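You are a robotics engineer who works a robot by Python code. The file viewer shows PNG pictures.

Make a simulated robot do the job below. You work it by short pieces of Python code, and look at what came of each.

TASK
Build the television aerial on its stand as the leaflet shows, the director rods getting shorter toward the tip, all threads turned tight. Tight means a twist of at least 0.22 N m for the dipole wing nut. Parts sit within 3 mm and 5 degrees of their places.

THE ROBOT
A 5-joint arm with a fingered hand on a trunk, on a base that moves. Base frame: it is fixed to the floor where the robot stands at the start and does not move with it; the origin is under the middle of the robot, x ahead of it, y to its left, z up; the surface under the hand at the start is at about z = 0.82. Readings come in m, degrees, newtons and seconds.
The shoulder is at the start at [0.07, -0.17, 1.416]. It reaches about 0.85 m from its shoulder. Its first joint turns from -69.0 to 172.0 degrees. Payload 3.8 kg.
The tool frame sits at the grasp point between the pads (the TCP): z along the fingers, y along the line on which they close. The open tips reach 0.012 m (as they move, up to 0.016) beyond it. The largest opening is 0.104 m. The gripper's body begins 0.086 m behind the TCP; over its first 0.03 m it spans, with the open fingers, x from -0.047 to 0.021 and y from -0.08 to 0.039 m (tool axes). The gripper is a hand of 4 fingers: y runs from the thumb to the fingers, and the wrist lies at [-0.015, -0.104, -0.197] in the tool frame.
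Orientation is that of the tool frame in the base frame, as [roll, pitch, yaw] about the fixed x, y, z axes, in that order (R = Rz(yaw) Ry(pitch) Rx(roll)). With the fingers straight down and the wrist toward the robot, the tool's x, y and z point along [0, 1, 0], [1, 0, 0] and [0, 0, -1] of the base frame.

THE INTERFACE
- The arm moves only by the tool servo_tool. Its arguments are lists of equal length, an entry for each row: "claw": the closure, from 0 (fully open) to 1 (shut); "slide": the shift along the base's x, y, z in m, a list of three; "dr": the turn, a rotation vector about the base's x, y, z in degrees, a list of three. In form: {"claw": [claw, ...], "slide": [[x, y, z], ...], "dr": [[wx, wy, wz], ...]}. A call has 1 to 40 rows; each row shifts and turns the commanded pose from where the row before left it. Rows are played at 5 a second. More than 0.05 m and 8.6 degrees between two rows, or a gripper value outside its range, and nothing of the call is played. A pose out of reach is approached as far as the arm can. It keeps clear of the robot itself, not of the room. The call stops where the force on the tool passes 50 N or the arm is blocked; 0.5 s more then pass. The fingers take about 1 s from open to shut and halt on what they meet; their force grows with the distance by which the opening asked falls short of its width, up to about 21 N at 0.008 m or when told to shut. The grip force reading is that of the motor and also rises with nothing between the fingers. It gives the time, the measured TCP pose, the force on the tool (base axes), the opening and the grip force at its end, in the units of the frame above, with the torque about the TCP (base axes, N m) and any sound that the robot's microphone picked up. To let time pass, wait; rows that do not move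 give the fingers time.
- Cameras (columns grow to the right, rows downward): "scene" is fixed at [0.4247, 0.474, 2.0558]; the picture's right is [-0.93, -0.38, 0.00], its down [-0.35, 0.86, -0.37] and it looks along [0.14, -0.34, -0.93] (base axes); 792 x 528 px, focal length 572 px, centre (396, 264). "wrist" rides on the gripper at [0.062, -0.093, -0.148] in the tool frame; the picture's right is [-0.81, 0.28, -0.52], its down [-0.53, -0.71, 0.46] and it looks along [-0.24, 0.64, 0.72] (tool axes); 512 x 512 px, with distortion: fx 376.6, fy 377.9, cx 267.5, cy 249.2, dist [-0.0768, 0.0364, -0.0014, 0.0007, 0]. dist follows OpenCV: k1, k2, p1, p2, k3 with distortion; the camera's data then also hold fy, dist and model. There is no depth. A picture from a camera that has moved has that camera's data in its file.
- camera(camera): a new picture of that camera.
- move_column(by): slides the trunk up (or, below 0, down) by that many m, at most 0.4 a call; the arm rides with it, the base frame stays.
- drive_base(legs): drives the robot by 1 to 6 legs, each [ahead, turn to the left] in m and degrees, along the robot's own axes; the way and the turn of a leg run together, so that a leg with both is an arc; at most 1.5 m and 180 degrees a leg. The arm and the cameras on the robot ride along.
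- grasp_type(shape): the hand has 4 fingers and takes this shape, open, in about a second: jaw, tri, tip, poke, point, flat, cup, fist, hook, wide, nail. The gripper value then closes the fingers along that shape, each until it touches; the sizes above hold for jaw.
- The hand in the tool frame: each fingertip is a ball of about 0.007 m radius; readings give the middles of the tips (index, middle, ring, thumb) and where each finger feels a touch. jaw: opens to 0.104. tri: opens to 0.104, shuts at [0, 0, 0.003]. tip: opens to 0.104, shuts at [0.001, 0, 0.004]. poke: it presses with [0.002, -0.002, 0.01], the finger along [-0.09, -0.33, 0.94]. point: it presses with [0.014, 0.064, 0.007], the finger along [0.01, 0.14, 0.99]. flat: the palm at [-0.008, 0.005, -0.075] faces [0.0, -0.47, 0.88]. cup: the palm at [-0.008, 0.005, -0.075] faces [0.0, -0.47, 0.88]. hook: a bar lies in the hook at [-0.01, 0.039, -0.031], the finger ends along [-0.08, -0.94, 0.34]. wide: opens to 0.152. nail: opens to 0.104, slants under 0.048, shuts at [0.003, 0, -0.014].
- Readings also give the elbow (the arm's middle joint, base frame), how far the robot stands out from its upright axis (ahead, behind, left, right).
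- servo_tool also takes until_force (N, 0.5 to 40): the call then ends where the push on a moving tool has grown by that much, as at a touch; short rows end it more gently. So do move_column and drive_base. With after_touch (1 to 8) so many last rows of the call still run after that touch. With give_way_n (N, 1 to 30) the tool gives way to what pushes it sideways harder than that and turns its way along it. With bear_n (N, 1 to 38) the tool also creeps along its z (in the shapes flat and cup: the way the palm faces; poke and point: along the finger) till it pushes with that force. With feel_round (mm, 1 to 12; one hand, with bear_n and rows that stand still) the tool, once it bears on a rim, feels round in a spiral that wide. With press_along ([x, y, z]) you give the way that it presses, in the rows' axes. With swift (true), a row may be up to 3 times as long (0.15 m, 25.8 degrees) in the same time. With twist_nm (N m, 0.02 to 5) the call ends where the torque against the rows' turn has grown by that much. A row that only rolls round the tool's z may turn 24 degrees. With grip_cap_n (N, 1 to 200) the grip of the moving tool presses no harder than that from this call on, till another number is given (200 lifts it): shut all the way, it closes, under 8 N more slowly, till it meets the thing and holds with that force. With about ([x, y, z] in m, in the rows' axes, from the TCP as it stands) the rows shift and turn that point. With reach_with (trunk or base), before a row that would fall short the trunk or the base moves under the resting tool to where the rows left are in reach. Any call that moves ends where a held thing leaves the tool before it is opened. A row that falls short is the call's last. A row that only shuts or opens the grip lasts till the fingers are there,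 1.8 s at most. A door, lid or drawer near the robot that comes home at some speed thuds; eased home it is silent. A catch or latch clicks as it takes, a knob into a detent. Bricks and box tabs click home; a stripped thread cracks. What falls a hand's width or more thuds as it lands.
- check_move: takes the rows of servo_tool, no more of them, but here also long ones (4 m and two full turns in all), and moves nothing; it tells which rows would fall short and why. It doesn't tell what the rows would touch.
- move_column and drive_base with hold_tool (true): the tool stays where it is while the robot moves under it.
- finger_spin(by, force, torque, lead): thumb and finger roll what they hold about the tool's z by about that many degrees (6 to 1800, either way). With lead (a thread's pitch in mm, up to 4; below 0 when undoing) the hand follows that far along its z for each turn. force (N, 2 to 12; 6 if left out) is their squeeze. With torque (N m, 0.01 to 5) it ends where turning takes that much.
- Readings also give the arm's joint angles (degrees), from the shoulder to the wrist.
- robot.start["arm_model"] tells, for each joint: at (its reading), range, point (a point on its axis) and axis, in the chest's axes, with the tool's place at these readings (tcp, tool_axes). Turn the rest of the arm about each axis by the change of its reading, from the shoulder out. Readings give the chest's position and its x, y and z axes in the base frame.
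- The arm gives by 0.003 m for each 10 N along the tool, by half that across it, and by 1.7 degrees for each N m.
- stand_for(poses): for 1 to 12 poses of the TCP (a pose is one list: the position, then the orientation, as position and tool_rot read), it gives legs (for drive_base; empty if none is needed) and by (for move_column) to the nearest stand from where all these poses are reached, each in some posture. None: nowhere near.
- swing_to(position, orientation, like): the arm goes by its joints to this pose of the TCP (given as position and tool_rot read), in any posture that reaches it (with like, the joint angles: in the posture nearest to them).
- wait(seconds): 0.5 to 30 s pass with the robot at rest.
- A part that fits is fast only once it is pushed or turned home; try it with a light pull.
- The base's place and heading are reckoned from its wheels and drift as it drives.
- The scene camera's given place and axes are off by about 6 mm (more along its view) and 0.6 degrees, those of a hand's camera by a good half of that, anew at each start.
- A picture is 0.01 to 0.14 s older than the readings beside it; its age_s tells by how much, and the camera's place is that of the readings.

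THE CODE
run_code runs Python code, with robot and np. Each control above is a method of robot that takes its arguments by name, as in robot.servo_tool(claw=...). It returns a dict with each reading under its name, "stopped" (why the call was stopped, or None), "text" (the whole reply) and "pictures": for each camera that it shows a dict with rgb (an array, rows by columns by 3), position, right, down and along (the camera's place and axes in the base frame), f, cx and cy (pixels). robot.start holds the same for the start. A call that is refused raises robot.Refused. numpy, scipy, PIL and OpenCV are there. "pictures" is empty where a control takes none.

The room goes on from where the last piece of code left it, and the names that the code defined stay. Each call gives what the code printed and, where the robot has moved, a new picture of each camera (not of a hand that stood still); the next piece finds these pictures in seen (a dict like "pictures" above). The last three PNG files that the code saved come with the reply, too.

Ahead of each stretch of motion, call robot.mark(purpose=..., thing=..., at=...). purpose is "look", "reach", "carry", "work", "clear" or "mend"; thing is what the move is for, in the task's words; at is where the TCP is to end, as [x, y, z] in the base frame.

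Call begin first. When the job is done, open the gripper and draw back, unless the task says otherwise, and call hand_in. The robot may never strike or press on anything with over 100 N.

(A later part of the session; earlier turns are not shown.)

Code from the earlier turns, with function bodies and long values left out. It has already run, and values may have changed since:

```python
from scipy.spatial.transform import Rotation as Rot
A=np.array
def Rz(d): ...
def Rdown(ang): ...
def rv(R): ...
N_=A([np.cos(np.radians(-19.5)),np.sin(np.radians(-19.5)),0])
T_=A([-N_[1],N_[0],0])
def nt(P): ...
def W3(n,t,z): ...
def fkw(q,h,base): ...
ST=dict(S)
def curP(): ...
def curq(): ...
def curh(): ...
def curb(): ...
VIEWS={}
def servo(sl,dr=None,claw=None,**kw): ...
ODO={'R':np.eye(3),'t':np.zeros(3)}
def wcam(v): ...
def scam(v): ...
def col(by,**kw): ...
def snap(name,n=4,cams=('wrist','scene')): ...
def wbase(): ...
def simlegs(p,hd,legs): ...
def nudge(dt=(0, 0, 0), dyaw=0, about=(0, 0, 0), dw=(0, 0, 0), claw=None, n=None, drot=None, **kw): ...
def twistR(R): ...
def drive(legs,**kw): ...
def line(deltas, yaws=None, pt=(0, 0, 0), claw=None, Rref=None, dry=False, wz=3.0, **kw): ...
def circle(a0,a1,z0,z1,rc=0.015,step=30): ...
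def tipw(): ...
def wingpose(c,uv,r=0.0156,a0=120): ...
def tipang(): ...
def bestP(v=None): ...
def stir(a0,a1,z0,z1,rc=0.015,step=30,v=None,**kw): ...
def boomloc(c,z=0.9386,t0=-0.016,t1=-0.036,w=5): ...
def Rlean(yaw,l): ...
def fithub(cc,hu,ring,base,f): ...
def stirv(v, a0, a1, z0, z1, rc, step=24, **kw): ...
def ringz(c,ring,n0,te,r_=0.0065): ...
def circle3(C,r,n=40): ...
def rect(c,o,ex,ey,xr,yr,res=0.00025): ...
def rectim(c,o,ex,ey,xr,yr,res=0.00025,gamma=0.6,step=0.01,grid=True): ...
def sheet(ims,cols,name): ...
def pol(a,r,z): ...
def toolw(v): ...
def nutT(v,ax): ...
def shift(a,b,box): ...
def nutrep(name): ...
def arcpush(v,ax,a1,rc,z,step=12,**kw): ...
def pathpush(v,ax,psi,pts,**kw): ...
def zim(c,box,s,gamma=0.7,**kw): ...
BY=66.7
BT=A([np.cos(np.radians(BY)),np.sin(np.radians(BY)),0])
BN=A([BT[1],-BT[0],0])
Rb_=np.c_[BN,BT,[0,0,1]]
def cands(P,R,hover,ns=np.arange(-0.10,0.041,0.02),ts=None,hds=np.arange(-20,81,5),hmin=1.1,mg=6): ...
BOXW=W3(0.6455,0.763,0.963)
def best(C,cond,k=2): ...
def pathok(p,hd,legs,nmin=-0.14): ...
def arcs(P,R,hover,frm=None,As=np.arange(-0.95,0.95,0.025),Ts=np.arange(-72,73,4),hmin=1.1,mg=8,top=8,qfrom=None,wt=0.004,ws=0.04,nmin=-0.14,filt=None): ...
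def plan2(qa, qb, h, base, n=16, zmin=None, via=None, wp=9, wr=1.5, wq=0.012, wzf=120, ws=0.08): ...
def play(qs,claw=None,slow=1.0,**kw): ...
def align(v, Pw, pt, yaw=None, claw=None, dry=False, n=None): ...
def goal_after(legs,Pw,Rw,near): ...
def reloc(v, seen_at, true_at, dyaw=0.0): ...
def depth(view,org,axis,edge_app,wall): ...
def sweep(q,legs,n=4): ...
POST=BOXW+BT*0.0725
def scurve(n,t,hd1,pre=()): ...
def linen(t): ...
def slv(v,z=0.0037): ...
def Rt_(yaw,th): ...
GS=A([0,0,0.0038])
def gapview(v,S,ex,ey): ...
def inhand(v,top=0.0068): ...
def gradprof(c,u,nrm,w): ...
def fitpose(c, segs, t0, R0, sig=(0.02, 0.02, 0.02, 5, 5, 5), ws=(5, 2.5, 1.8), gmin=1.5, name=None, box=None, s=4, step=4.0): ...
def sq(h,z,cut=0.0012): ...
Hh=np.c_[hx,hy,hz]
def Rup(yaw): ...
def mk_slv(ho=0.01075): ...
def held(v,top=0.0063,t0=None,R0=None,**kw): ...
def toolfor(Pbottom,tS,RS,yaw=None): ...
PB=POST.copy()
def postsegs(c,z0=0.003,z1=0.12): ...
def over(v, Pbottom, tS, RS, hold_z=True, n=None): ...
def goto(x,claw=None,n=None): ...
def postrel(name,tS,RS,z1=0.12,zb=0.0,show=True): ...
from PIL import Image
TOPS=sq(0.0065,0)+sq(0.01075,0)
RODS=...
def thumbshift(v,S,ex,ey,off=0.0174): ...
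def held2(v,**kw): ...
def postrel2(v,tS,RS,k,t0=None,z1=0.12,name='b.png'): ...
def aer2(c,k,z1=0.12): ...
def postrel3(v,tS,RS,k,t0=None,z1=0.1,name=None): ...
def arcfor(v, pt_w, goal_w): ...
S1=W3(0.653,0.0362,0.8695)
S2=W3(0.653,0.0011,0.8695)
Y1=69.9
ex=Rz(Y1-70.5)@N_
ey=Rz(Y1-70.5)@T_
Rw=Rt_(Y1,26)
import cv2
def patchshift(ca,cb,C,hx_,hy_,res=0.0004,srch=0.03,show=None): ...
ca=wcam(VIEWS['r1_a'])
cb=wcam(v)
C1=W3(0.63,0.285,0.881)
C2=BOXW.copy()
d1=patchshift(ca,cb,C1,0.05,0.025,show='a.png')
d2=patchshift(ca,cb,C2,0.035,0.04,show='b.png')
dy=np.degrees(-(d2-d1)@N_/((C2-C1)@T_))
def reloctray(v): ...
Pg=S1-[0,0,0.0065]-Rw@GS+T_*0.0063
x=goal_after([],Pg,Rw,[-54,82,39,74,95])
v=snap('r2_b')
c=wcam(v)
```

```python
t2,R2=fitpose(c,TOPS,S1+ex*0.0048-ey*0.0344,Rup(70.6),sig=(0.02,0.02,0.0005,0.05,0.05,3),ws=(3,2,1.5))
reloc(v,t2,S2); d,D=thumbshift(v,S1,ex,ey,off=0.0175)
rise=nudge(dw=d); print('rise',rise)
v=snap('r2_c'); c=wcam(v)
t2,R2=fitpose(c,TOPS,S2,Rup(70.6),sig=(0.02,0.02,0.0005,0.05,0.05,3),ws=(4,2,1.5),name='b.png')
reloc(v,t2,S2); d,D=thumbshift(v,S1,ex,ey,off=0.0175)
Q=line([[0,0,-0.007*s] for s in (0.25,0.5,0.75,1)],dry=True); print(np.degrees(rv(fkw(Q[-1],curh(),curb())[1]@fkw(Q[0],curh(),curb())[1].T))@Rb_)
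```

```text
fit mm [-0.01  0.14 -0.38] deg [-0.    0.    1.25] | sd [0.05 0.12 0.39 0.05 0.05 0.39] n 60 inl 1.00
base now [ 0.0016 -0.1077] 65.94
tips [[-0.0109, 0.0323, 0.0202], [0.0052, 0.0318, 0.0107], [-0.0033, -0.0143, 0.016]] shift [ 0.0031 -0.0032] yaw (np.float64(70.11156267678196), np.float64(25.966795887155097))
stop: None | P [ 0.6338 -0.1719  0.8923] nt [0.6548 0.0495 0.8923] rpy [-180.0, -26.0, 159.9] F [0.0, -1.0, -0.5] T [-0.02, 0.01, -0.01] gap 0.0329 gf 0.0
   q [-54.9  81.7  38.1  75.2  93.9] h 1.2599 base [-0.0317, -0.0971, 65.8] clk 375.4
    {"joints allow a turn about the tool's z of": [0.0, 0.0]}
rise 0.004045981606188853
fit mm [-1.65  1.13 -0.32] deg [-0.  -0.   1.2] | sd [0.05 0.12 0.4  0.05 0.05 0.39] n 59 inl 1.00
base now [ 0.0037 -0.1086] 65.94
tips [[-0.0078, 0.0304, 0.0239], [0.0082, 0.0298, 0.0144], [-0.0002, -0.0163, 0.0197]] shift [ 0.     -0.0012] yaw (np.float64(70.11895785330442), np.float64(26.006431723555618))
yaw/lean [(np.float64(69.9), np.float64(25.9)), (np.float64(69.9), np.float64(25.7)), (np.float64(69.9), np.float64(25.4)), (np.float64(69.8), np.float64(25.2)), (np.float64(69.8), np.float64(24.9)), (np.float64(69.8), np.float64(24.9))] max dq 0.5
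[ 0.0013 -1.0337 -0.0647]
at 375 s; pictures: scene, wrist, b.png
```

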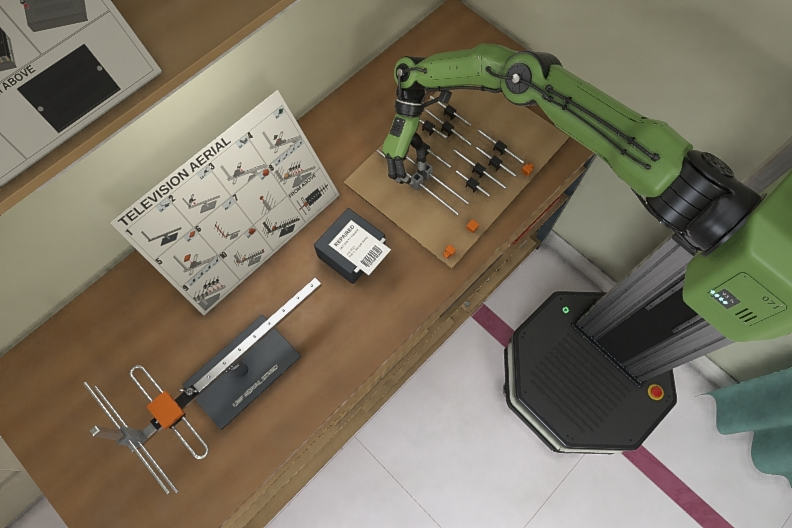

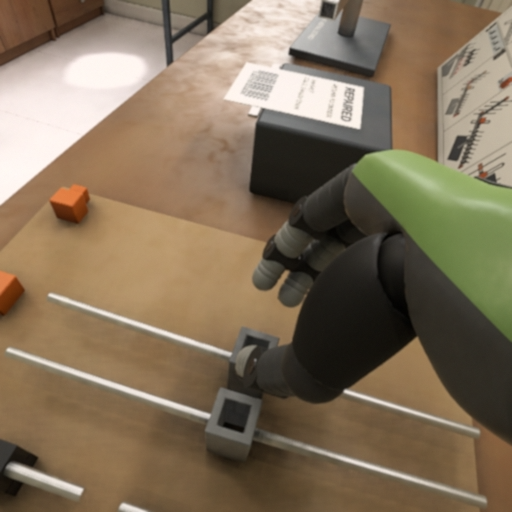

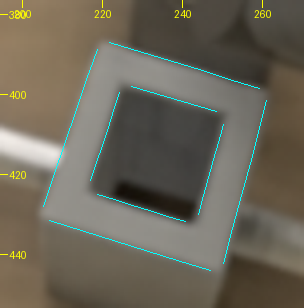

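```python
r=col(-0.0198,until_force=2)
v=snap('r2_d'); gapview(v,S1,ex,ey)
```

```text
stop: None | P [ 0.6346 -0.1717  0.8722] nt [0.6555 0.05   0.8722] rpy [180.0, -26.2, 160.1] F [-0.1, 0.1, 0.4] T [0.01, 0.03, 0.0] gap 0.0329 gf 0.0
   q [-54.9  81.8  38.   75.6  94. ] h 1.2376 base [-0.0317, -0.0971, 65.8] clk 377.3
tips rel sleeve top [[-0.0064, 0.0298, 0.0047], [0.0097, 0.0293, -0.0049], [0.0012, -0.0169, 0.0004]]
at 377 s; pictures: scene, wrist, a.png
```

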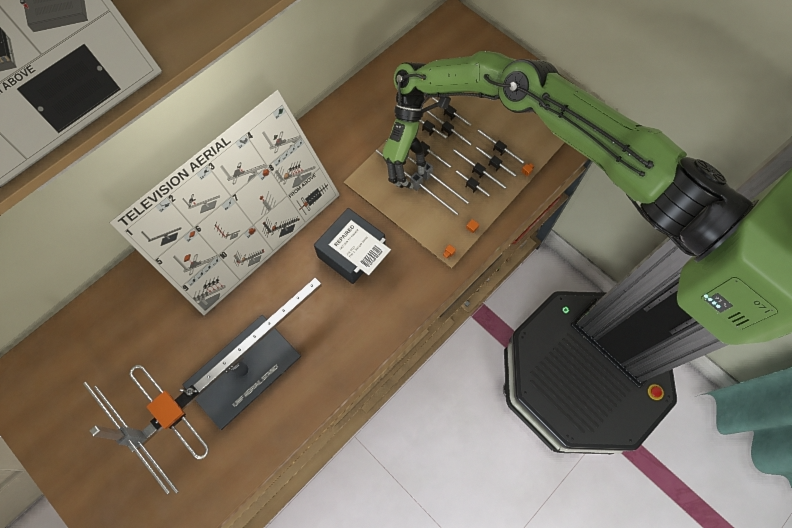

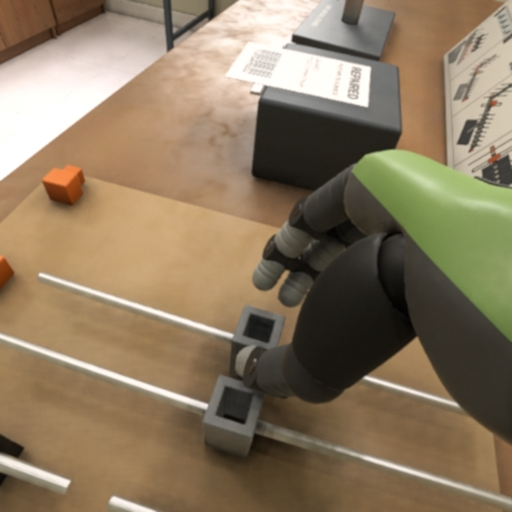

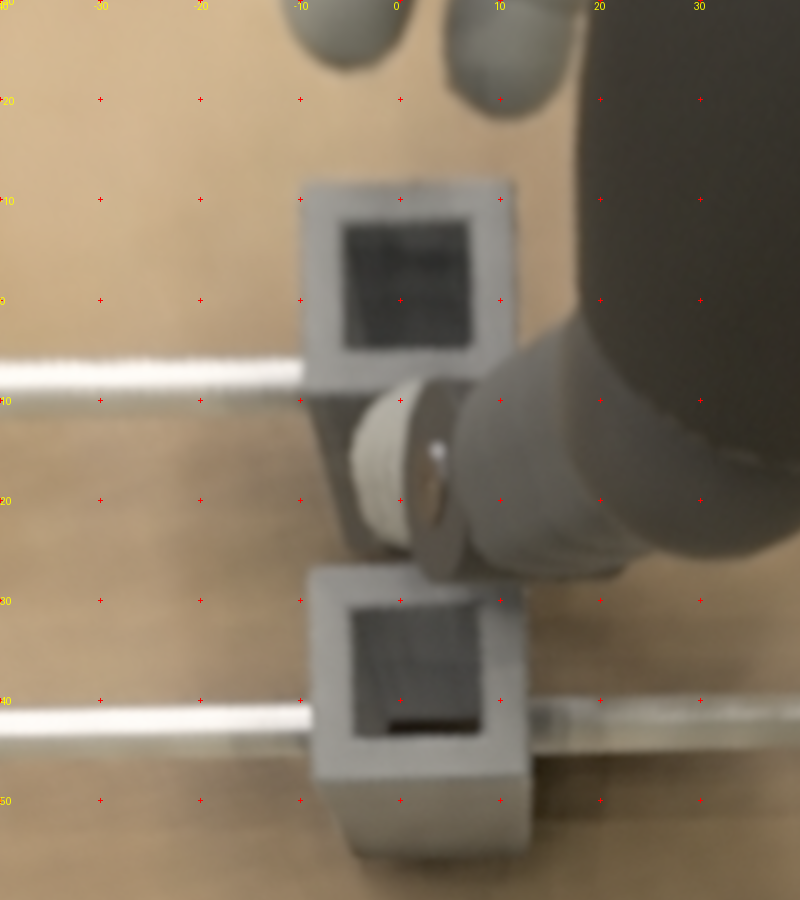

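```python
dl=ODO['R'].T@(-ex*0.0005+A([0,0,-0.007]))
r=line([dl*s for s in (0.2,0.5,0.8,1,1,1,1)],claw=[0.735,0.76,0.775,0.785,0.81,1,1],grip_cap_n=12)
print(ST['fingertips'],ST['touch'])
v=snap('r2_e'); gapview(v,S1,ex,ey); tS,RS=held2(v)
```

```text
yaw/lean [(np.float64(70.1), np.float64(26.2)), (np.float64(70.1), np.float64(26.0)), (np.float64(70.1), np.float64(25.7)), (np.float64(70.0), np.float64(25.5)), (np.float64(70.0), np.float64(25.3)), (np.float64(70.0), np.float64(25.3)), (np.float64(70.0), np.float64(25.3)), (np.float64(70.0), np.float64(25.3)), (np.float64(70.0), np.float64(25.3))] max dq 0.5
stop: None | P [ 0.6343 -0.1716  0.865 ] nt [0.6552 0.05   0.865 ] rpy [-179.9, -25.4, 159.4] F [0.2, 0.1, 1.0] T [0.01, 0.02, 0.01] gap 0.0202 gf 11.6
   q [-54.9  81.3  38.9  73.6  93.4] h 1.2393 base [-0.0317, -0.0971, 65.8] clk 379.9
    {'mean force': [0.27, 0.1, 0.21], 'touch': [[0.0081, 0.0116, 0.0037], [-0.0092, 0.0118, 0.0034], None, [-0.0003, -0.0109, 0.0024]], "joints allow a turn about the tool's z of": [0.0, 0.0]}
[[0.0081, 0.0165, 0.0044], [-0.0094, 0.0167, 0.003], [-0.026, -0.0054, -0.0657], [-0.0011, -0.0159, 0.002]] [[0.0081, 0.0116, 0.0037], [-0.0092, 0.0118, 0.0034], None, [-0.0003, -0.0109, 0.0024]]
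tips rel sleeve top [[-0.0065, 0.0213, -0.0033], [0.0099, 0.0214, -0.0095], [0.0027, -0.0111, -0.005]]
99    in hand: top [-0.7  1.1  6.2] tilt [-3.4 -0.1 -0.5]
99    in hand: top [-0.7  1.1  6.3] tilt [-3.4 -0.1 -0.5]
99    in hand: top [-0.7  1.1  6.2] tilt [-3.4 -0.1 -0.5]
99    in hand: top [-0.7  1.1  6.3] tilt [-3.3 -0.1 -0.5]
fit mm [ 0. -0.  0.] deg [-0.  0.  0.] | sd [0.07 0.14 0.19 0.24 0.36 0.23] n 102 inl 0.97
   in hand: top [-0.7  1.1  6.2] tilt [-3.4 -0.1 -0.5]
at 380 s; pictures: scene, wrist, a.png
```

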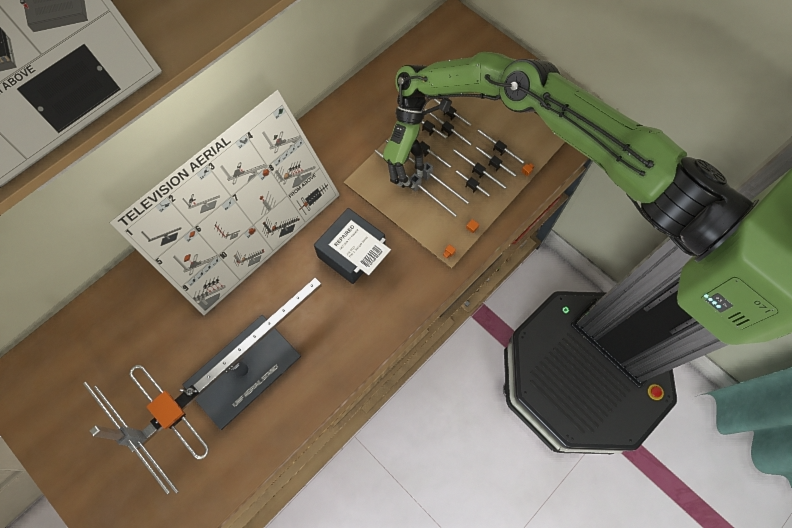

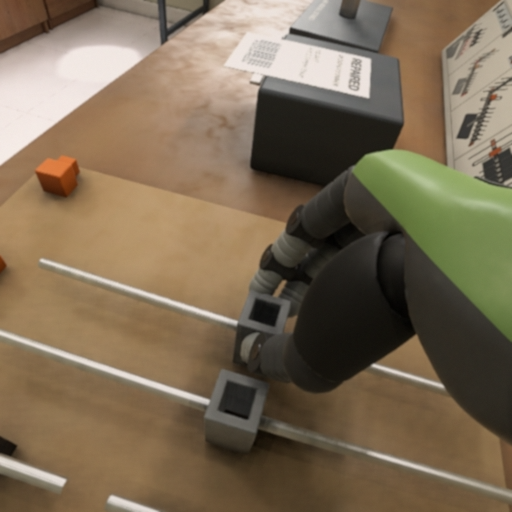

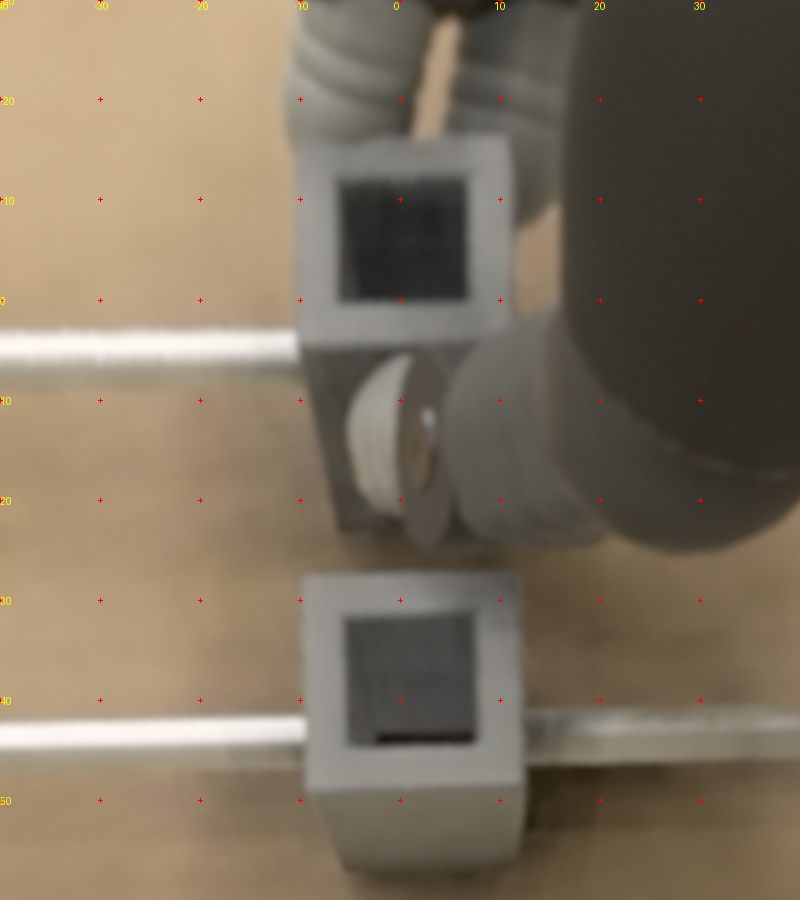

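```python
Pw,Rw=toolfor(POST+[0,0,0.012],tS,RS)
robot.mark(purpose='carry',thing='reflector rod',at=Pw.tolist())
r=col(1.447-curh())
v=snap('r2_f'); tS,RS=held2(v); RS=Hh@Rot.from_rotvec(rv(Hh.T@RS)*[0.65,1,1]).as_matrix()
Pw,Rw=toolfor(POST+[0,0,0.012],tS,RS)
for a in (0.55,0.56,0.57,0.58):
    print(a,goal_after([[a,0.8]],Pw,Rw,[-45.5,100.5,57,53,115.5]).round(3),nt(simlegs(*wbase(),[[a,0.8]])[0]))
```

```text
stop: None | P [ 0.6355 -0.1723  1.0713] nt [0.6566 0.0497 1.0713] rpy [-179.9, -25.0, 159.7] F [0.8, -0.3, -0.4] T [0.01, -0.01, 0.02] gap 0.02 gf 11.9
   q [-55.   81.3  39.1  73.3  93. ] h 1.448 base [-0.0317, -0.0971, 65.8] clk 382.9
    {'touch': [[0.009, 0.0118, 0.0031], [-0.0084, 0.0109, 0.0028], None, [-0.0006, -0.0105, 0.0026]]}
98    in hand: top [-0.6  1.2  6.2] tilt [-3.3  0.1  0. ]
98    in hand: top [-0.6  1.2  6.3] tilt [-3.3  0.1  0. ]
98    in hand: top [-0.6  1.1  6.3] tilt [-3.3  0.1  0. ]
98    in hand: top [-0.6  1.1  6.3] tilt [-3.2  0.1  0. ]
fit mm [-0.    0.01 -0.02] deg [-0.01  0.    0.  ] | sd [0.07 0.15 0.19 0.23 0.35 0.22] n 101 inl 0.97
   in hand: top [-0.6  1.2  6.2] tilt [-3.3  0.1  0. ]
0.55 [-43.493 101.693  55.833  55.004 118.825   1.419] [0.0434 0.4398 0.    ]
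0.56 [-44.134 100.034  56.612  54.105 117.051   1.434] [0.0441 0.4497 0.    ]
0.57 [-44.738  98.453  57.235  53.384 115.361   1.449] [0.0448 0.4597 0.    ]
0.58 [-45.312  96.935  57.73   52.813 113.74    1.462] [0.0456 0.4697 0.    ]
at 383 s; pictures: scene, wrist
```

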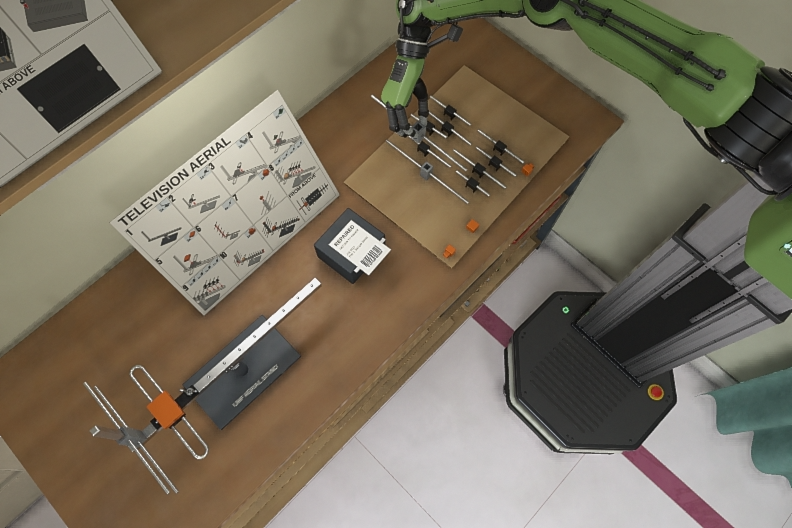

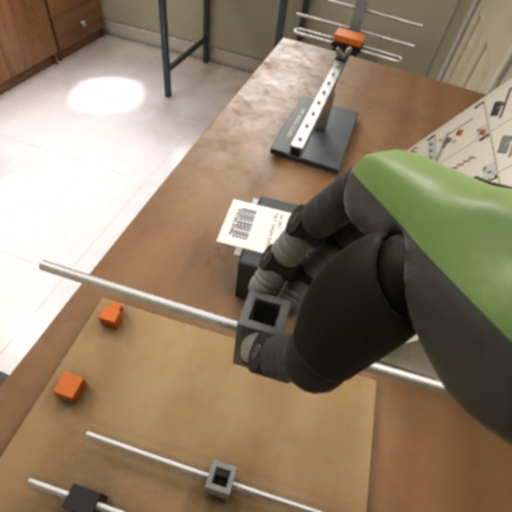

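```python
RS=Hh@Rot.from_euler('xyz',[-2.8,0.1,0],degrees=True).as_matrix(); Pw,Rw=toolfor(POST+[0,0,0.012],tS,RS)
legs=[[0.568,0.8]]
x=goal_after(legs,Pw,Rw,[-45.5,100.5,57,53,115.5]); print(x)
r=play(plan2(curq(),x[:5],curh(),curb(),zmin=1.06))
r=drive(legs)
v=snap('r2_g'); tS,RS=held2(v)
c=wcam(v)
d0=patchshift(wcam(VIEWS['r1_up']),c,PB+Rb_@A([0,-0.04,0.01]),0.04,0.02,res=0.0003)
tp,Rp,d=postrel3(v,tS,RS,2,t0=PB+d0,name='b.png')
```

```text
[-44.1446  98.2549  57.2847  53.3403 115.1479   1.4463]
stop: None | P [0.6722 0.0449 1.159 ] nt [0.6187 0.2667 1.159 ] rpy [176.8, -26.1, 157.1] F [0.3, 0.9, 0.4] T [0.03, -0.01, -0.01] gap 0.02 gf 11.6
   q [-44.1  98.2  57.3  53.5 115.3] h 1.4481 base [-0.0317, -0.0971, 65.8] clk 385.0
    {'touch': [[0.0077, 0.0103, 0.0029], [-0.0092, 0.0108, 0.0032], None, [0.0011, -0.0106, 0.0033]], "joints allow a turn about the tool's z of": [0.0, 0.0]}
stop: None | P [0.905  0.584  1.1589] nt [0.6581 0.8526 1.1589] rpy [176.9, -26.0, 157.6] F [-0.2, 0.5, -0.1] T [-0.01, 0.01, 0.02] gap 0.02 gf 12.2
   q [-44.   98.2  57.3  53.4 115.3] h 1.4473 base [0.2049, 0.438, 66.3] clk 388.1
    {'touch': [[0.0084, 0.011, 0.0029], [-0.009, 0.0108, 0.0027], None, [-0.001, -0.0107, 0.0035]]}
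   base by wheels [0.0468 0.4723] hd 66.5 | by command [0.0442 0.4576] hd 66.7
94    in hand: top [-0.7  1.   6.3] tilt [-2.9 -0.8 -0.3]
93    in hand: top [-0.7  1.1  6.2] tilt [-2.8 -0.7 -0.2]
85    in hand: top [-0.7  1.1  6.2] tilt [-2.8 -0.8 -0.2]
85    in hand: top [-0.7  1.1  6.2] tilt [-2.8 -0.8 -0.2]
fit mm [-0.    0.02 -0.03] deg [-0.    0.    0.01] | sd [0.07 0.14 0.19 0.22 0.37 0.23] n 102 inl 0.92
   in hand: top [-0.7  1.   6.3] tilt [-2.9 -0.8 -0.3]
  patch [0.648 0.795] shift [-7.  -9.7] score 0.54
fit mm [ 0.1  -0.27 -0.13] deg [-0.01 -0.   -0.09] | sd [0.14 0.12 0.3  0.05 0.05 0.26] n 48 inl 0.85
sleeve bottom rel post top [ 7.8  9.1 11.8] tilt [-0.2 -0.7 -0.3]
  corrected [ 7.5 10.2 11.8]
at 388 s; pictures: scene, wrist, b.png
```

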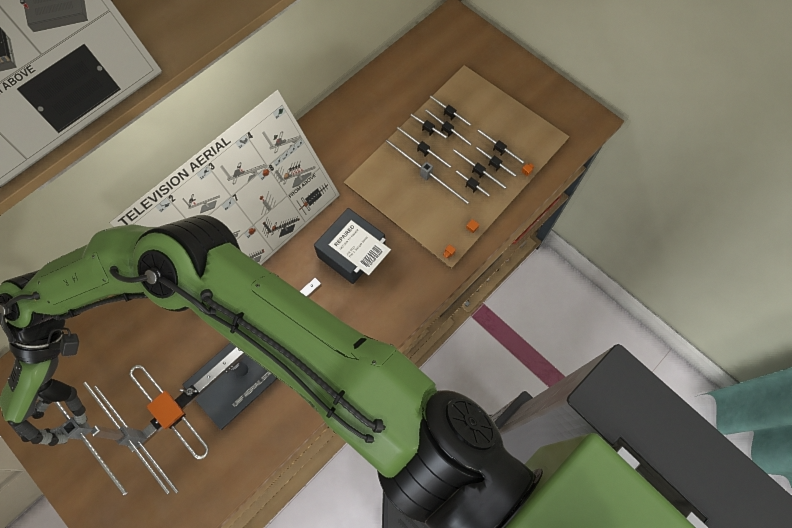

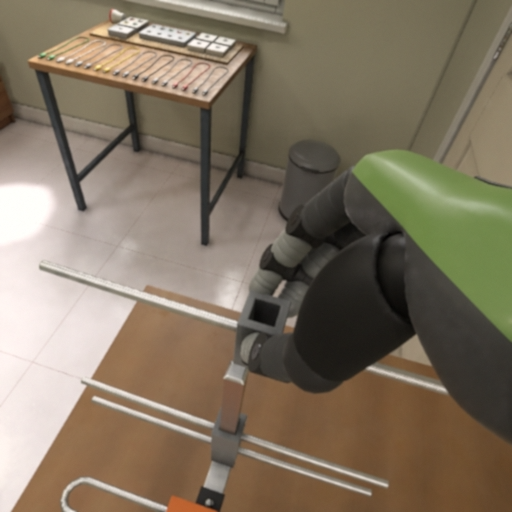

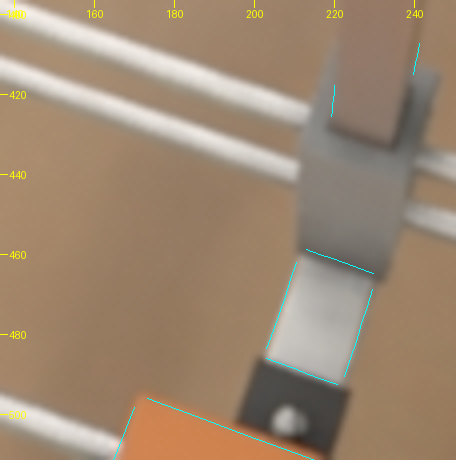

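```python
def postview(v,tS,RS):
    c=wcam(v); o,Rt=toolw(v); bot=o+Rt@(tS+RS@A([0,0,-0.04])); b0=bot.copy(); b0[2]=POST[2]-0.0013
    sheet([rectim(c,b0,BN,-BT,(-0.017,0.013),(-0.01,0.025),0.00006,gamma=0.9,step=0.002),rectim(c,bot,BN,-BT,(-0.017,0.013),(-0.01,0.025),0.00006,gamma=0.6,step=0.002)],2,'a.png')
postview(v,tS,RS); import shutil; shutil.copy('a.png','c.png')
dy=twistR(Rp@Rup(0).T@Rdown(0))[0]-BY; reloc(v,tp,PB,dy)
o,Rt=toolw(v); bot=o+Rt@(tS+RS@A([0,0,-0.04])); a=arcfor(v,bot,PB); print(a)
r=drive([a])
v=snap('r2_h'); tS,RS=held2(v); tp,Rp,d=postrel3(v,tS,RS,2,name='b.png'); postview(v,tS,RS)
```

```text
base now [0.0515 0.4678] 66.83
[-0.0207  1.0441]
stop: None | P [0.8937 0.5753 1.159 ] nt [0.6504 0.8406 1.159 ] rpy [176.7, -26.1, 158.8] F [0.2, 0.7, -1.6] T [-0.01, 0.02, -0.01] gap 0.0202 gf 12.0
   q [-44.   98.2  57.3  53.3 115.2] h 1.4465 base [0.196, 0.4166, 67.5] clk 389.5
    {'touch': [[0.0084, 0.0109, 0.0034], [-0.0091, 0.0105, 0.0027], None, [0.0003, -0.011, 0.003]]}
   base by wheels [0.0503 0.4442] hd 67.9 | by command [0.0504 0.4471] hd 67.9
90    in hand: top [-0.4  0.6  6.3] tilt [-1.9  0.   0.4]
85    in hand: top [-0.5  0.6  6.2] tilt [-2.  -0.   0.3]
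85    in hand: top [-0.5  0.6  6.2] tilt [-2.  -0.   0.3]
85    in hand: top [-0.5  0.6  6.3] tilt [-1.9 -0.   0.3]
fit mm [-0.    0.02 -0.03] deg [-0.06 -0.03 -0.05] | sd [0.07 0.14 0.19 0.22 0.34 0.21] n 101 inl 0.91
   in hand: top [-0.5  0.6  6.3] tilt [-2.   0.   0.3]
fit mm [-0.5   4.21  0.01] deg [-0.    0.01  0.29] | sd [0.13 0.1  0.3  0.05 0.05 0.18] n 56 inl 1.00
sleeve bottom rel post top [ 0.1 -4.3 12.9] tilt [0.9 0.1 1.1]
  corrected [-0.2 -3.2 12.9]
at 389 s; pictures: scene, wrist, c.png, b.png, a.png
```

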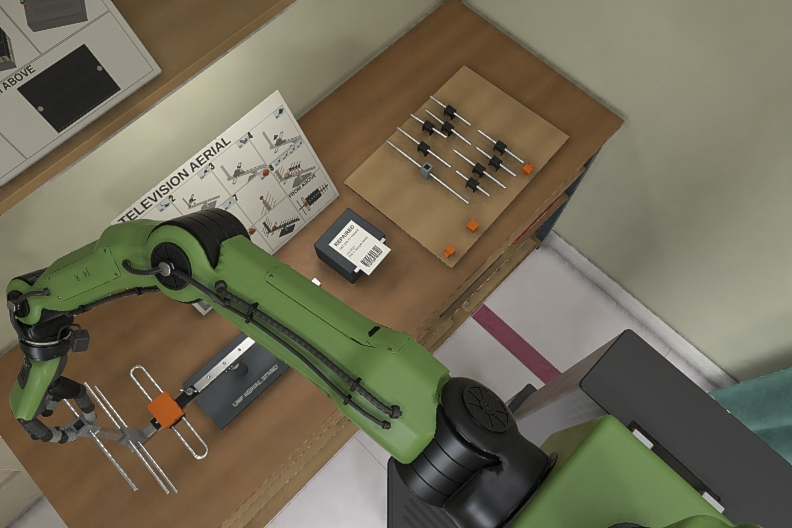

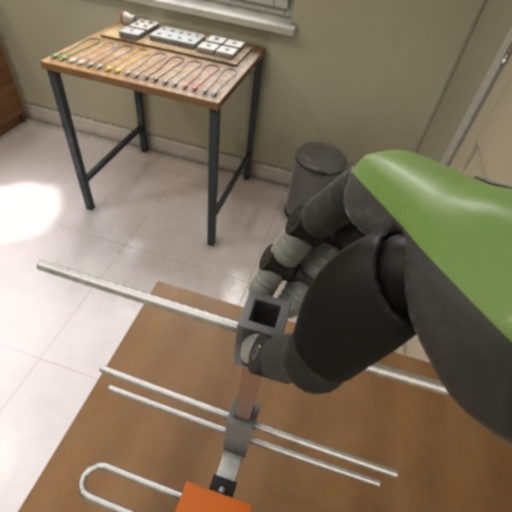

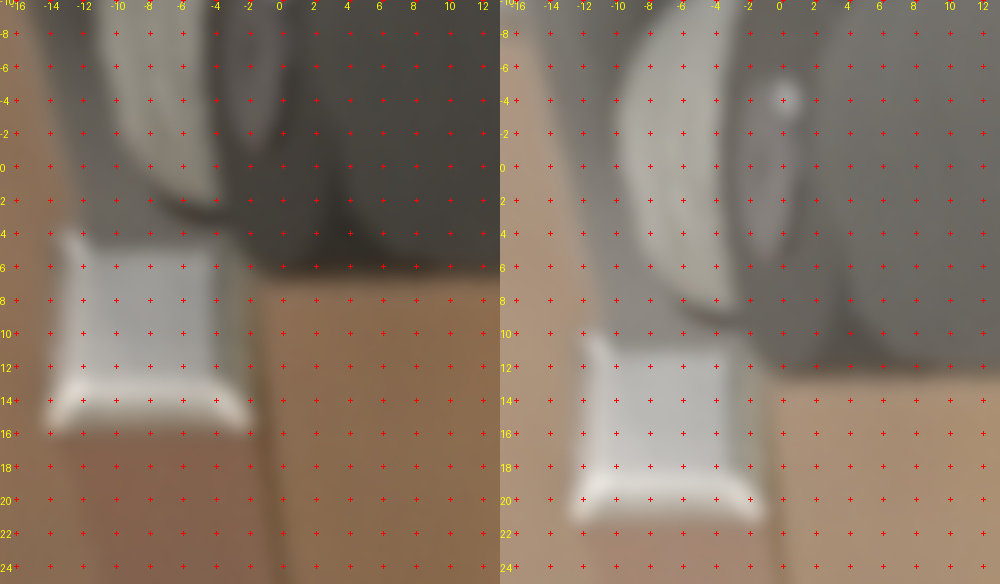

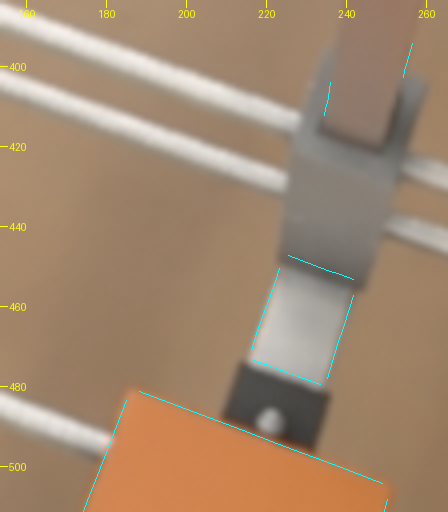

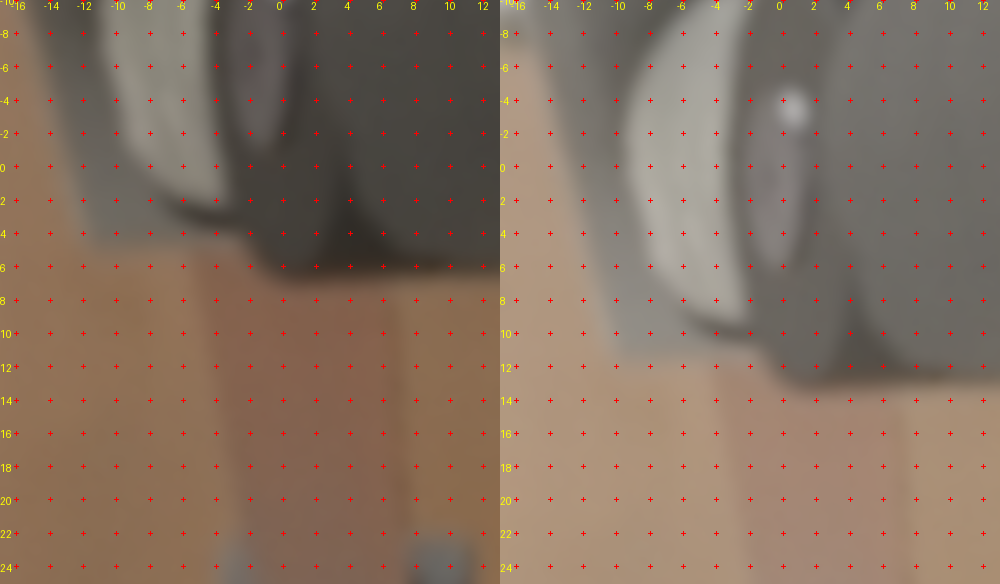

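```python
dy=twistR(Rp@Rup(0).T@Rdown(0))[0]-BY; reloc(v,tp,PB,dy)
rise=nudge(dw=BT*0.0036+BN*0.0003,dyaw=-0.8,about=GS); print(rise)
v=snap('r2_i'); tS,RS=held2(v); tp,Rp,d=postrel3(v,tS,RS,2); postview(v,tS,RS)
```

```text
base now [0.0484 0.447 ] 67.59
stop: None | P [0.8959 0.5786 1.1617] nt [0.6514 0.8445 1.1617] rpy [176.9, -26.1, 157.8] F [-0.5, 0.1, -0.5] T [-0.01, 0.01, -0.04] gap 0.0202 gf 12.3
   q [-43.8  98.5  57.4  52.8 116.2] h 1.4479 base [0.1961, 0.4167, 67.5] clk 390.3
    {'touch': [[0.0079, 0.0109, 0.0031], [-0.0089, 0.0116, 0.0031], None, [0.0001, -0.0107, 0.0028]], "joints allow a turn about the tool's z of": [0.0, 0.0]}
0.0014654771372881736
85    in hand: top [-0.5  0.6  6.2] tilt [-2.  -0.   0.3]
85    in hand: top [-0.5  0.6  6.3] tilt [-1.9 -0.   0.3]
85    in hand: top [-0.5  0.6  6.3] tilt [-1.9 -0.   0.3]
85    in hand: top [-0.5  0.6  6.2] tilt [-2.  -0.   0.3]
fit mm [ 0.    0.03 -0.02] deg [0.09 0.08 0.09] | sd [0.07 0.14 0.19 0.22 0.34 0.21] n 101 inl 0.90
   in hand: top [-0.5  0.6  6.2] tilt [-1.9  0.   0.4]
fit mm [-0.48 -0.42 -0.11] deg [-0.02  0.01 -0.42] | sd [0.14 0.12 0.3  0.05 0.05 0.23] n 50 inl 0.88
sleeve bottom rel post top [ 0.6  1.8 15.4] tilt [0.9 0.2 0.7]
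  corrected [ 0.3  2.9 15.4]
at 390 s; pictures: scene, wrist, a.png
```

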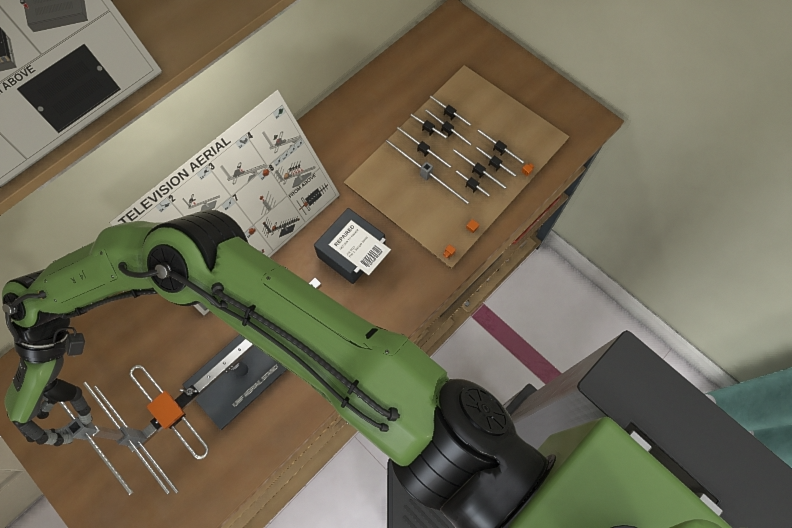

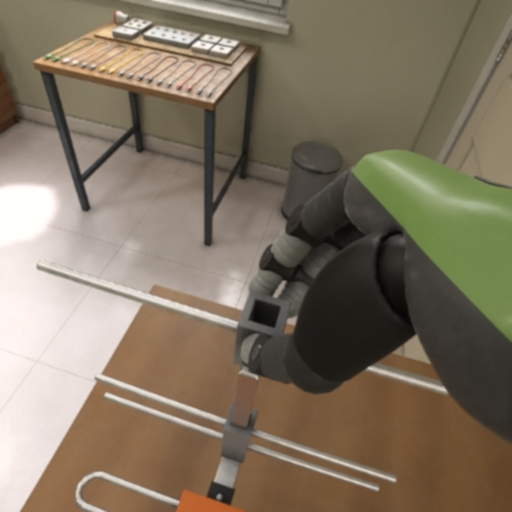

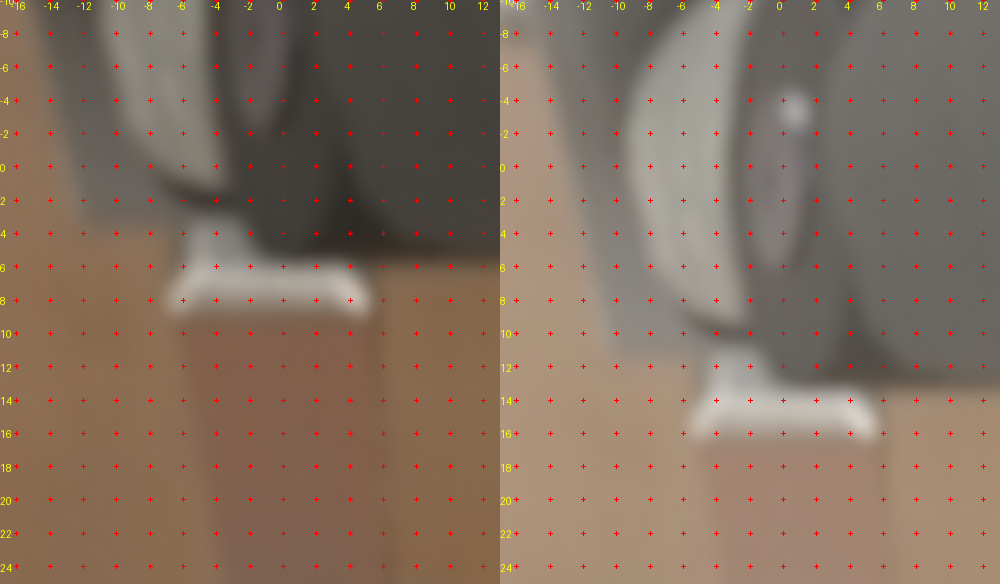

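```python
dl=ODO['R'].T@(-BT*0.002-BN*0.0005+A([0,0,-0.005]))
r=line([dl*s for s in (0.5,1)])
v=snap('r2_j'); tp,Rp,d=postrel3(v,tS,RS,2); postview(v,tS,RS)
```

```text
yaw/lean [(np.float64(67.1), np.float64(26.2)), (np.float64(67.1), np.float64(26.1)), (np.float64(67.1), np.float64(26.0)), (np.float64(67.1), np.float64(26.0))] max dq 0.3
stop: None | P [0.8942 0.5751 1.1567] nt [0.6509 0.8406 1.1567] rpy [177.0, -26.1, 157.7] F [0.4, 0.1, 0.3] T [0.0, -0.01, 0.03] gap 0.0202 gf 12.4
   q [-44.   98.   57.8  52.2 115.7] h 1.4476 base [0.1961, 0.4167, 67.5] clk 391.1
    {'touch': [[0.0084, 0.011, 0.0032], [-0.009, 0.0112, 0.0034], None, [-0.0003, -0.0108, 0.0029]], "joints allow a turn about the tool's z of": [0.0, 0.0]}
fit mm [-0.75  0.54  0.02] deg [0.   0.02 0.02] | sd [0.14 0.1  0.3  0.05 0.05 0.19] n 56 inl 1.00
sleeve bottom rel post top [ 1.  -1.1 10.1] tilt [0.9 0.1 0.3]
  corrected [ 0.7  0.  10.1]
at 391 s; pictures: scene, wrist, a.png
```

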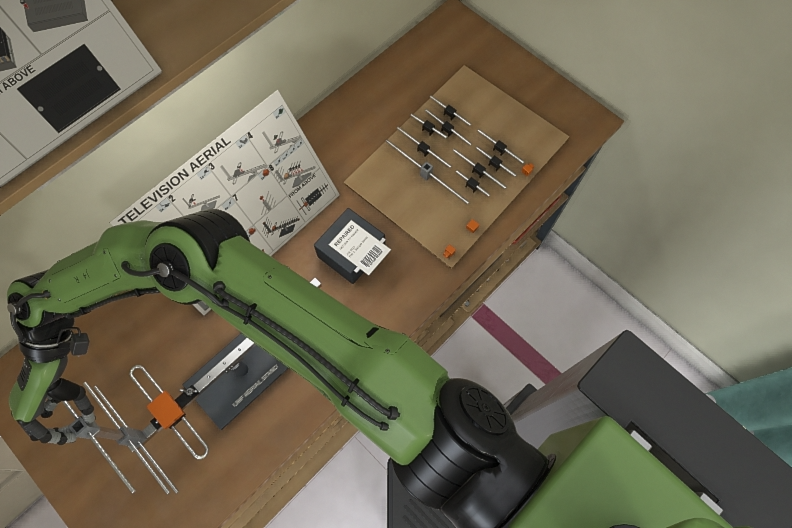

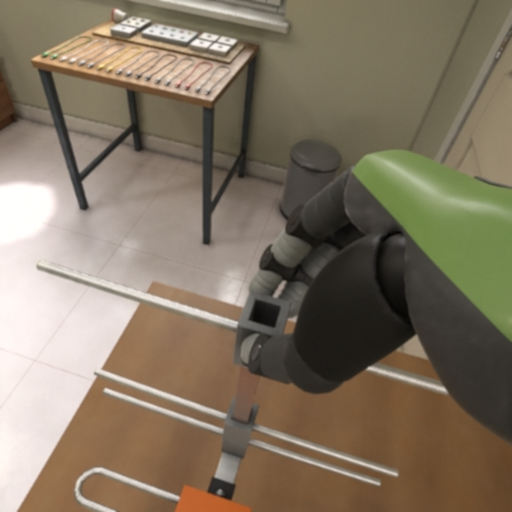

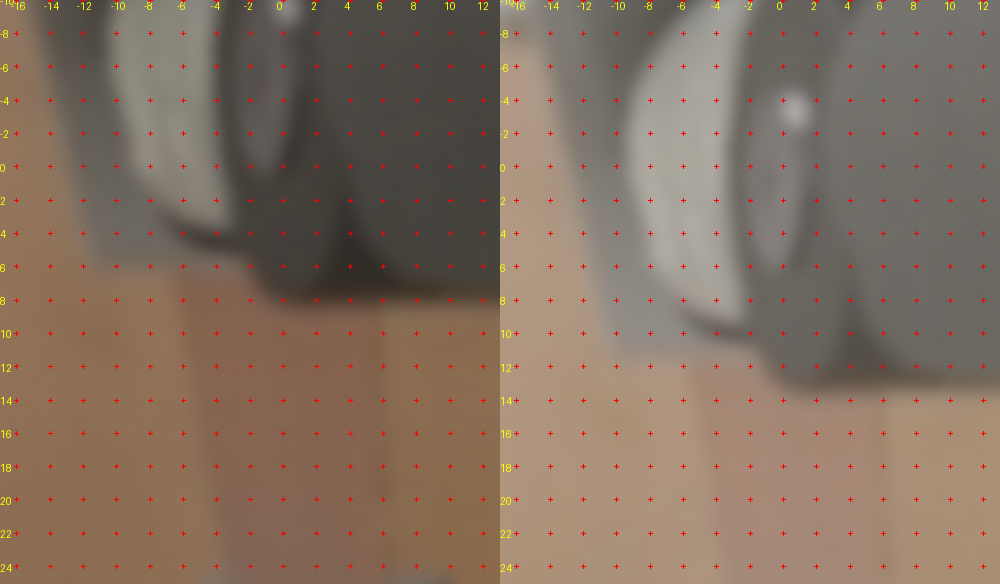

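```python
r=col(-0.107,until_force=4); print(r.get('heard'))
v=snap('r2_k')
```

```text
stop: the force on the tool changed by as much as was asked; the commanded pose is now the measured one | P [0.8934 0.5774 1.0731] nt [0.6494 0.8425 1.0731] rpy [176.9, -26.0, 157.8] F [1.3, 2.0, -1.3] T [0.04, 0.02, 0.01] gap 0.0202 gf 11.8
   q [-44.   98.   57.9  52.1 115.7] h 1.3636 base [0.1961, 0.4167, 67.5] clk 396.6
    {'touch': [[0.0077, 0.0105, 0.003], [-0.0095, 0.0106, 0.0027], None, [-0.0003, -0.0113, 0.0031]]}
None
at 397 s; pictures: scene, wrist
```

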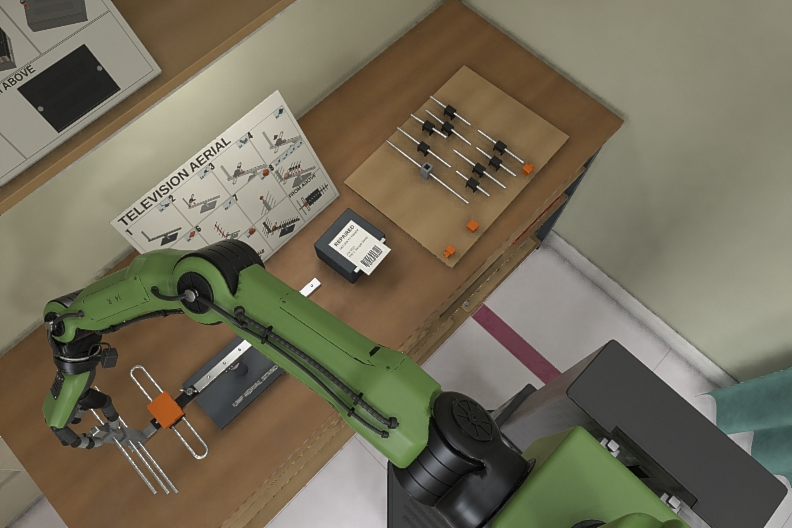

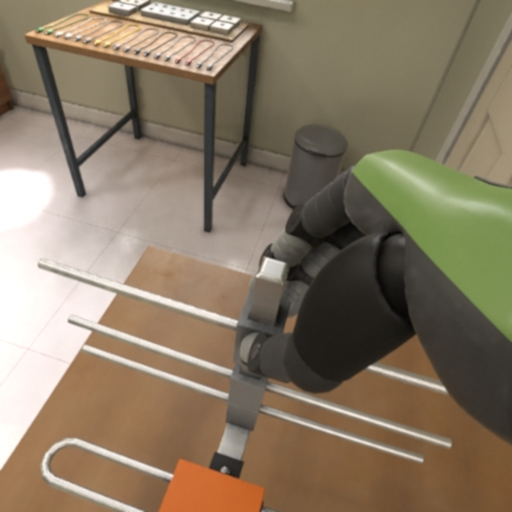

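```python
r=col(-0.0235,until_force=5); print(r.get('heard'))
v=snap('r2_l')
```

```text
stop: the force on the tool changed by as much as was asked; the commanded pose is now the measured one | P [0.895  0.5774 1.0533] nt [0.6509 0.843  1.0533] rpy [177.0, -26.2, 157.7] F [0.1, 0.2, 2.0] T [0.0, 0.01, 0.0] gap 0.0203 gf 12.4
   q [-43.9  98.2  57.6  52.7 116. ] h 1.3394 base [0.1961, 0.4167, 67.5] clk 398.8
    {'touch': [[0.0091, 0.0112, 0.0029], [-0.0082, 0.0104, 0.0025], None, [0.0002, -0.0108, 0.0032]]}
None
at 399 s; pictures: scene, wrist
```

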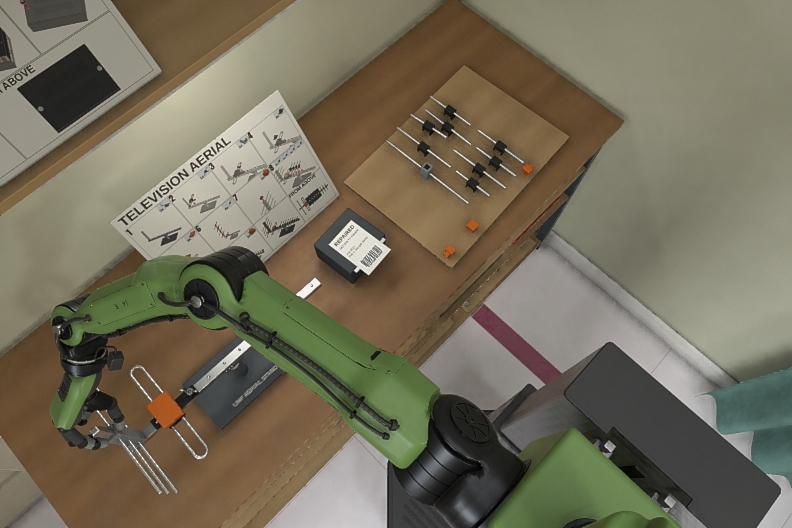

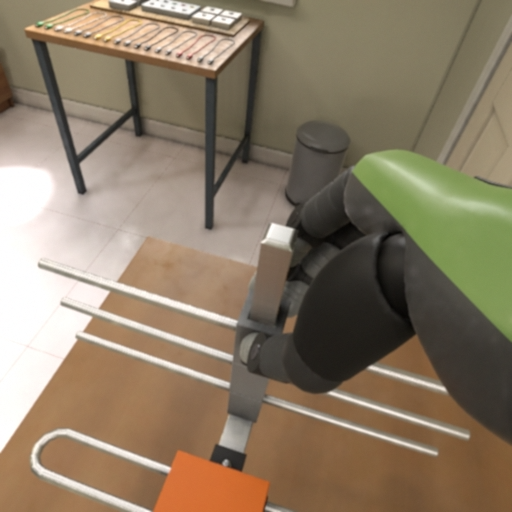

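```python
robot.mark(purpose='clear',thing='reflector rod',at=(curP()+[0,0,0.085]).tolist())
r=servo([[0,0,0]]*3,claw=0.72)
r=col(0.085)
v=snap('r2_up'); tp,Rp,d=postrel3(v,tS,RS,3,z1=0.0); dy=twistR(Rp@Rup(0).T@Rdown(0))[0]-BY; print(dy); reloc(v,tp,PB,dy)
c=scam(v); t3,R3=fitpose(c,sq(0.0065,0)+RODS,W3(0.653,-0.002,0.8695),Rup(70.5),sig=(0.02,0.02,0.0001,0.05,0.05,3),ws=(2,1.5)); print(nt(t3))
sheet([rectim(c,W3(0.652,0.0,0.8695),N_,-T_,(-0.15,0.15),(-0.03,0.04),0.0002,gamma=0.7)],1,'a.png')
S1=W3(0.653,-0.002,0.8695); Y1=70.5; Rw=Rt_(Y1,26); Pg=S1-[0,0,0.0075]-Rw@GS
for lg in ([-0.555,-1.0],[-0.555,0],[-0.555,1]): print(lg,nt(simlegs(*wbase(),[lg])[0]),goal_after([lg],Pg,Rw,[-54,82,39,74,95]).round(2))
```

```text
stop: None | P [0.8941 0.5778 1.0511] nt [0.6499 0.8431 1.0511] rpy [177.0, -26.2, 157.7] F [-0.1, -0.1, -0.3] T [-0.01, -0.01, 0.0] gap 0.0258 gf 0.0
   q [-43.9  98.2  57.7  52.5 115.9] h 1.3395 base [0.1961, 0.4167, 67.5] clk 400.5
    {'mean force': [0.25, 0.43, 0.78], "joints allow a turn about the tool's z of": [0.0, 0.0]}
stop: None | P [0.8935 0.5761 1.1363] nt [0.6499 0.8413 1.1363] rpy [176.9, -26.2, 157.7] F [-1.3, 0.7, -0.6] T [-0.01, 0.02, -0.02] gap 0.0278 gf 0.0
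   q [-44.   98.   58.   52.1 115.8] h 1.4253 base [0.1961, 0.4167, 67.5] clk 402.1
fit mm [-0.48  0.64 -0.01] deg [0.   0.   0.23] | sd [0.19 0.1  0.3  0.05 0.05 0.21] n 53 inl 1.00
sleeve bottom rel post top [ -0.5  -1.8 -10.1] tilt [0.9 0.1 0. ]
  corrected [ -0.8  -0.7 -10.1]
0.23017986909901822
base now [0.0486 0.4499] 67.37
fit mm [ 0.07  1.44 -0.  ] deg [-0.    0.   -0.01] | sd [0.67 0.34 0.1  0.05 0.05 0.27] n 38 inl 1.00
[ 0.6531 -0.0006  0.8695]
[-0.555, -1.0] [ 0.0135 -0.104   0.    ] [-57.09  76.71  36.14  77.66  88.46   1.25]
[-0.555, 0] [ 0.0183 -0.1043  0.    ] [-57.25  75.2   36.27  77.04  87.72   1.26]
[-0.555, 1] [ 0.0232 -0.1045  0.    ] [-57.4   73.7   36.35  76.48  87.01   1.27]
at 402 s; pictures: scene, wrist, a.png
```

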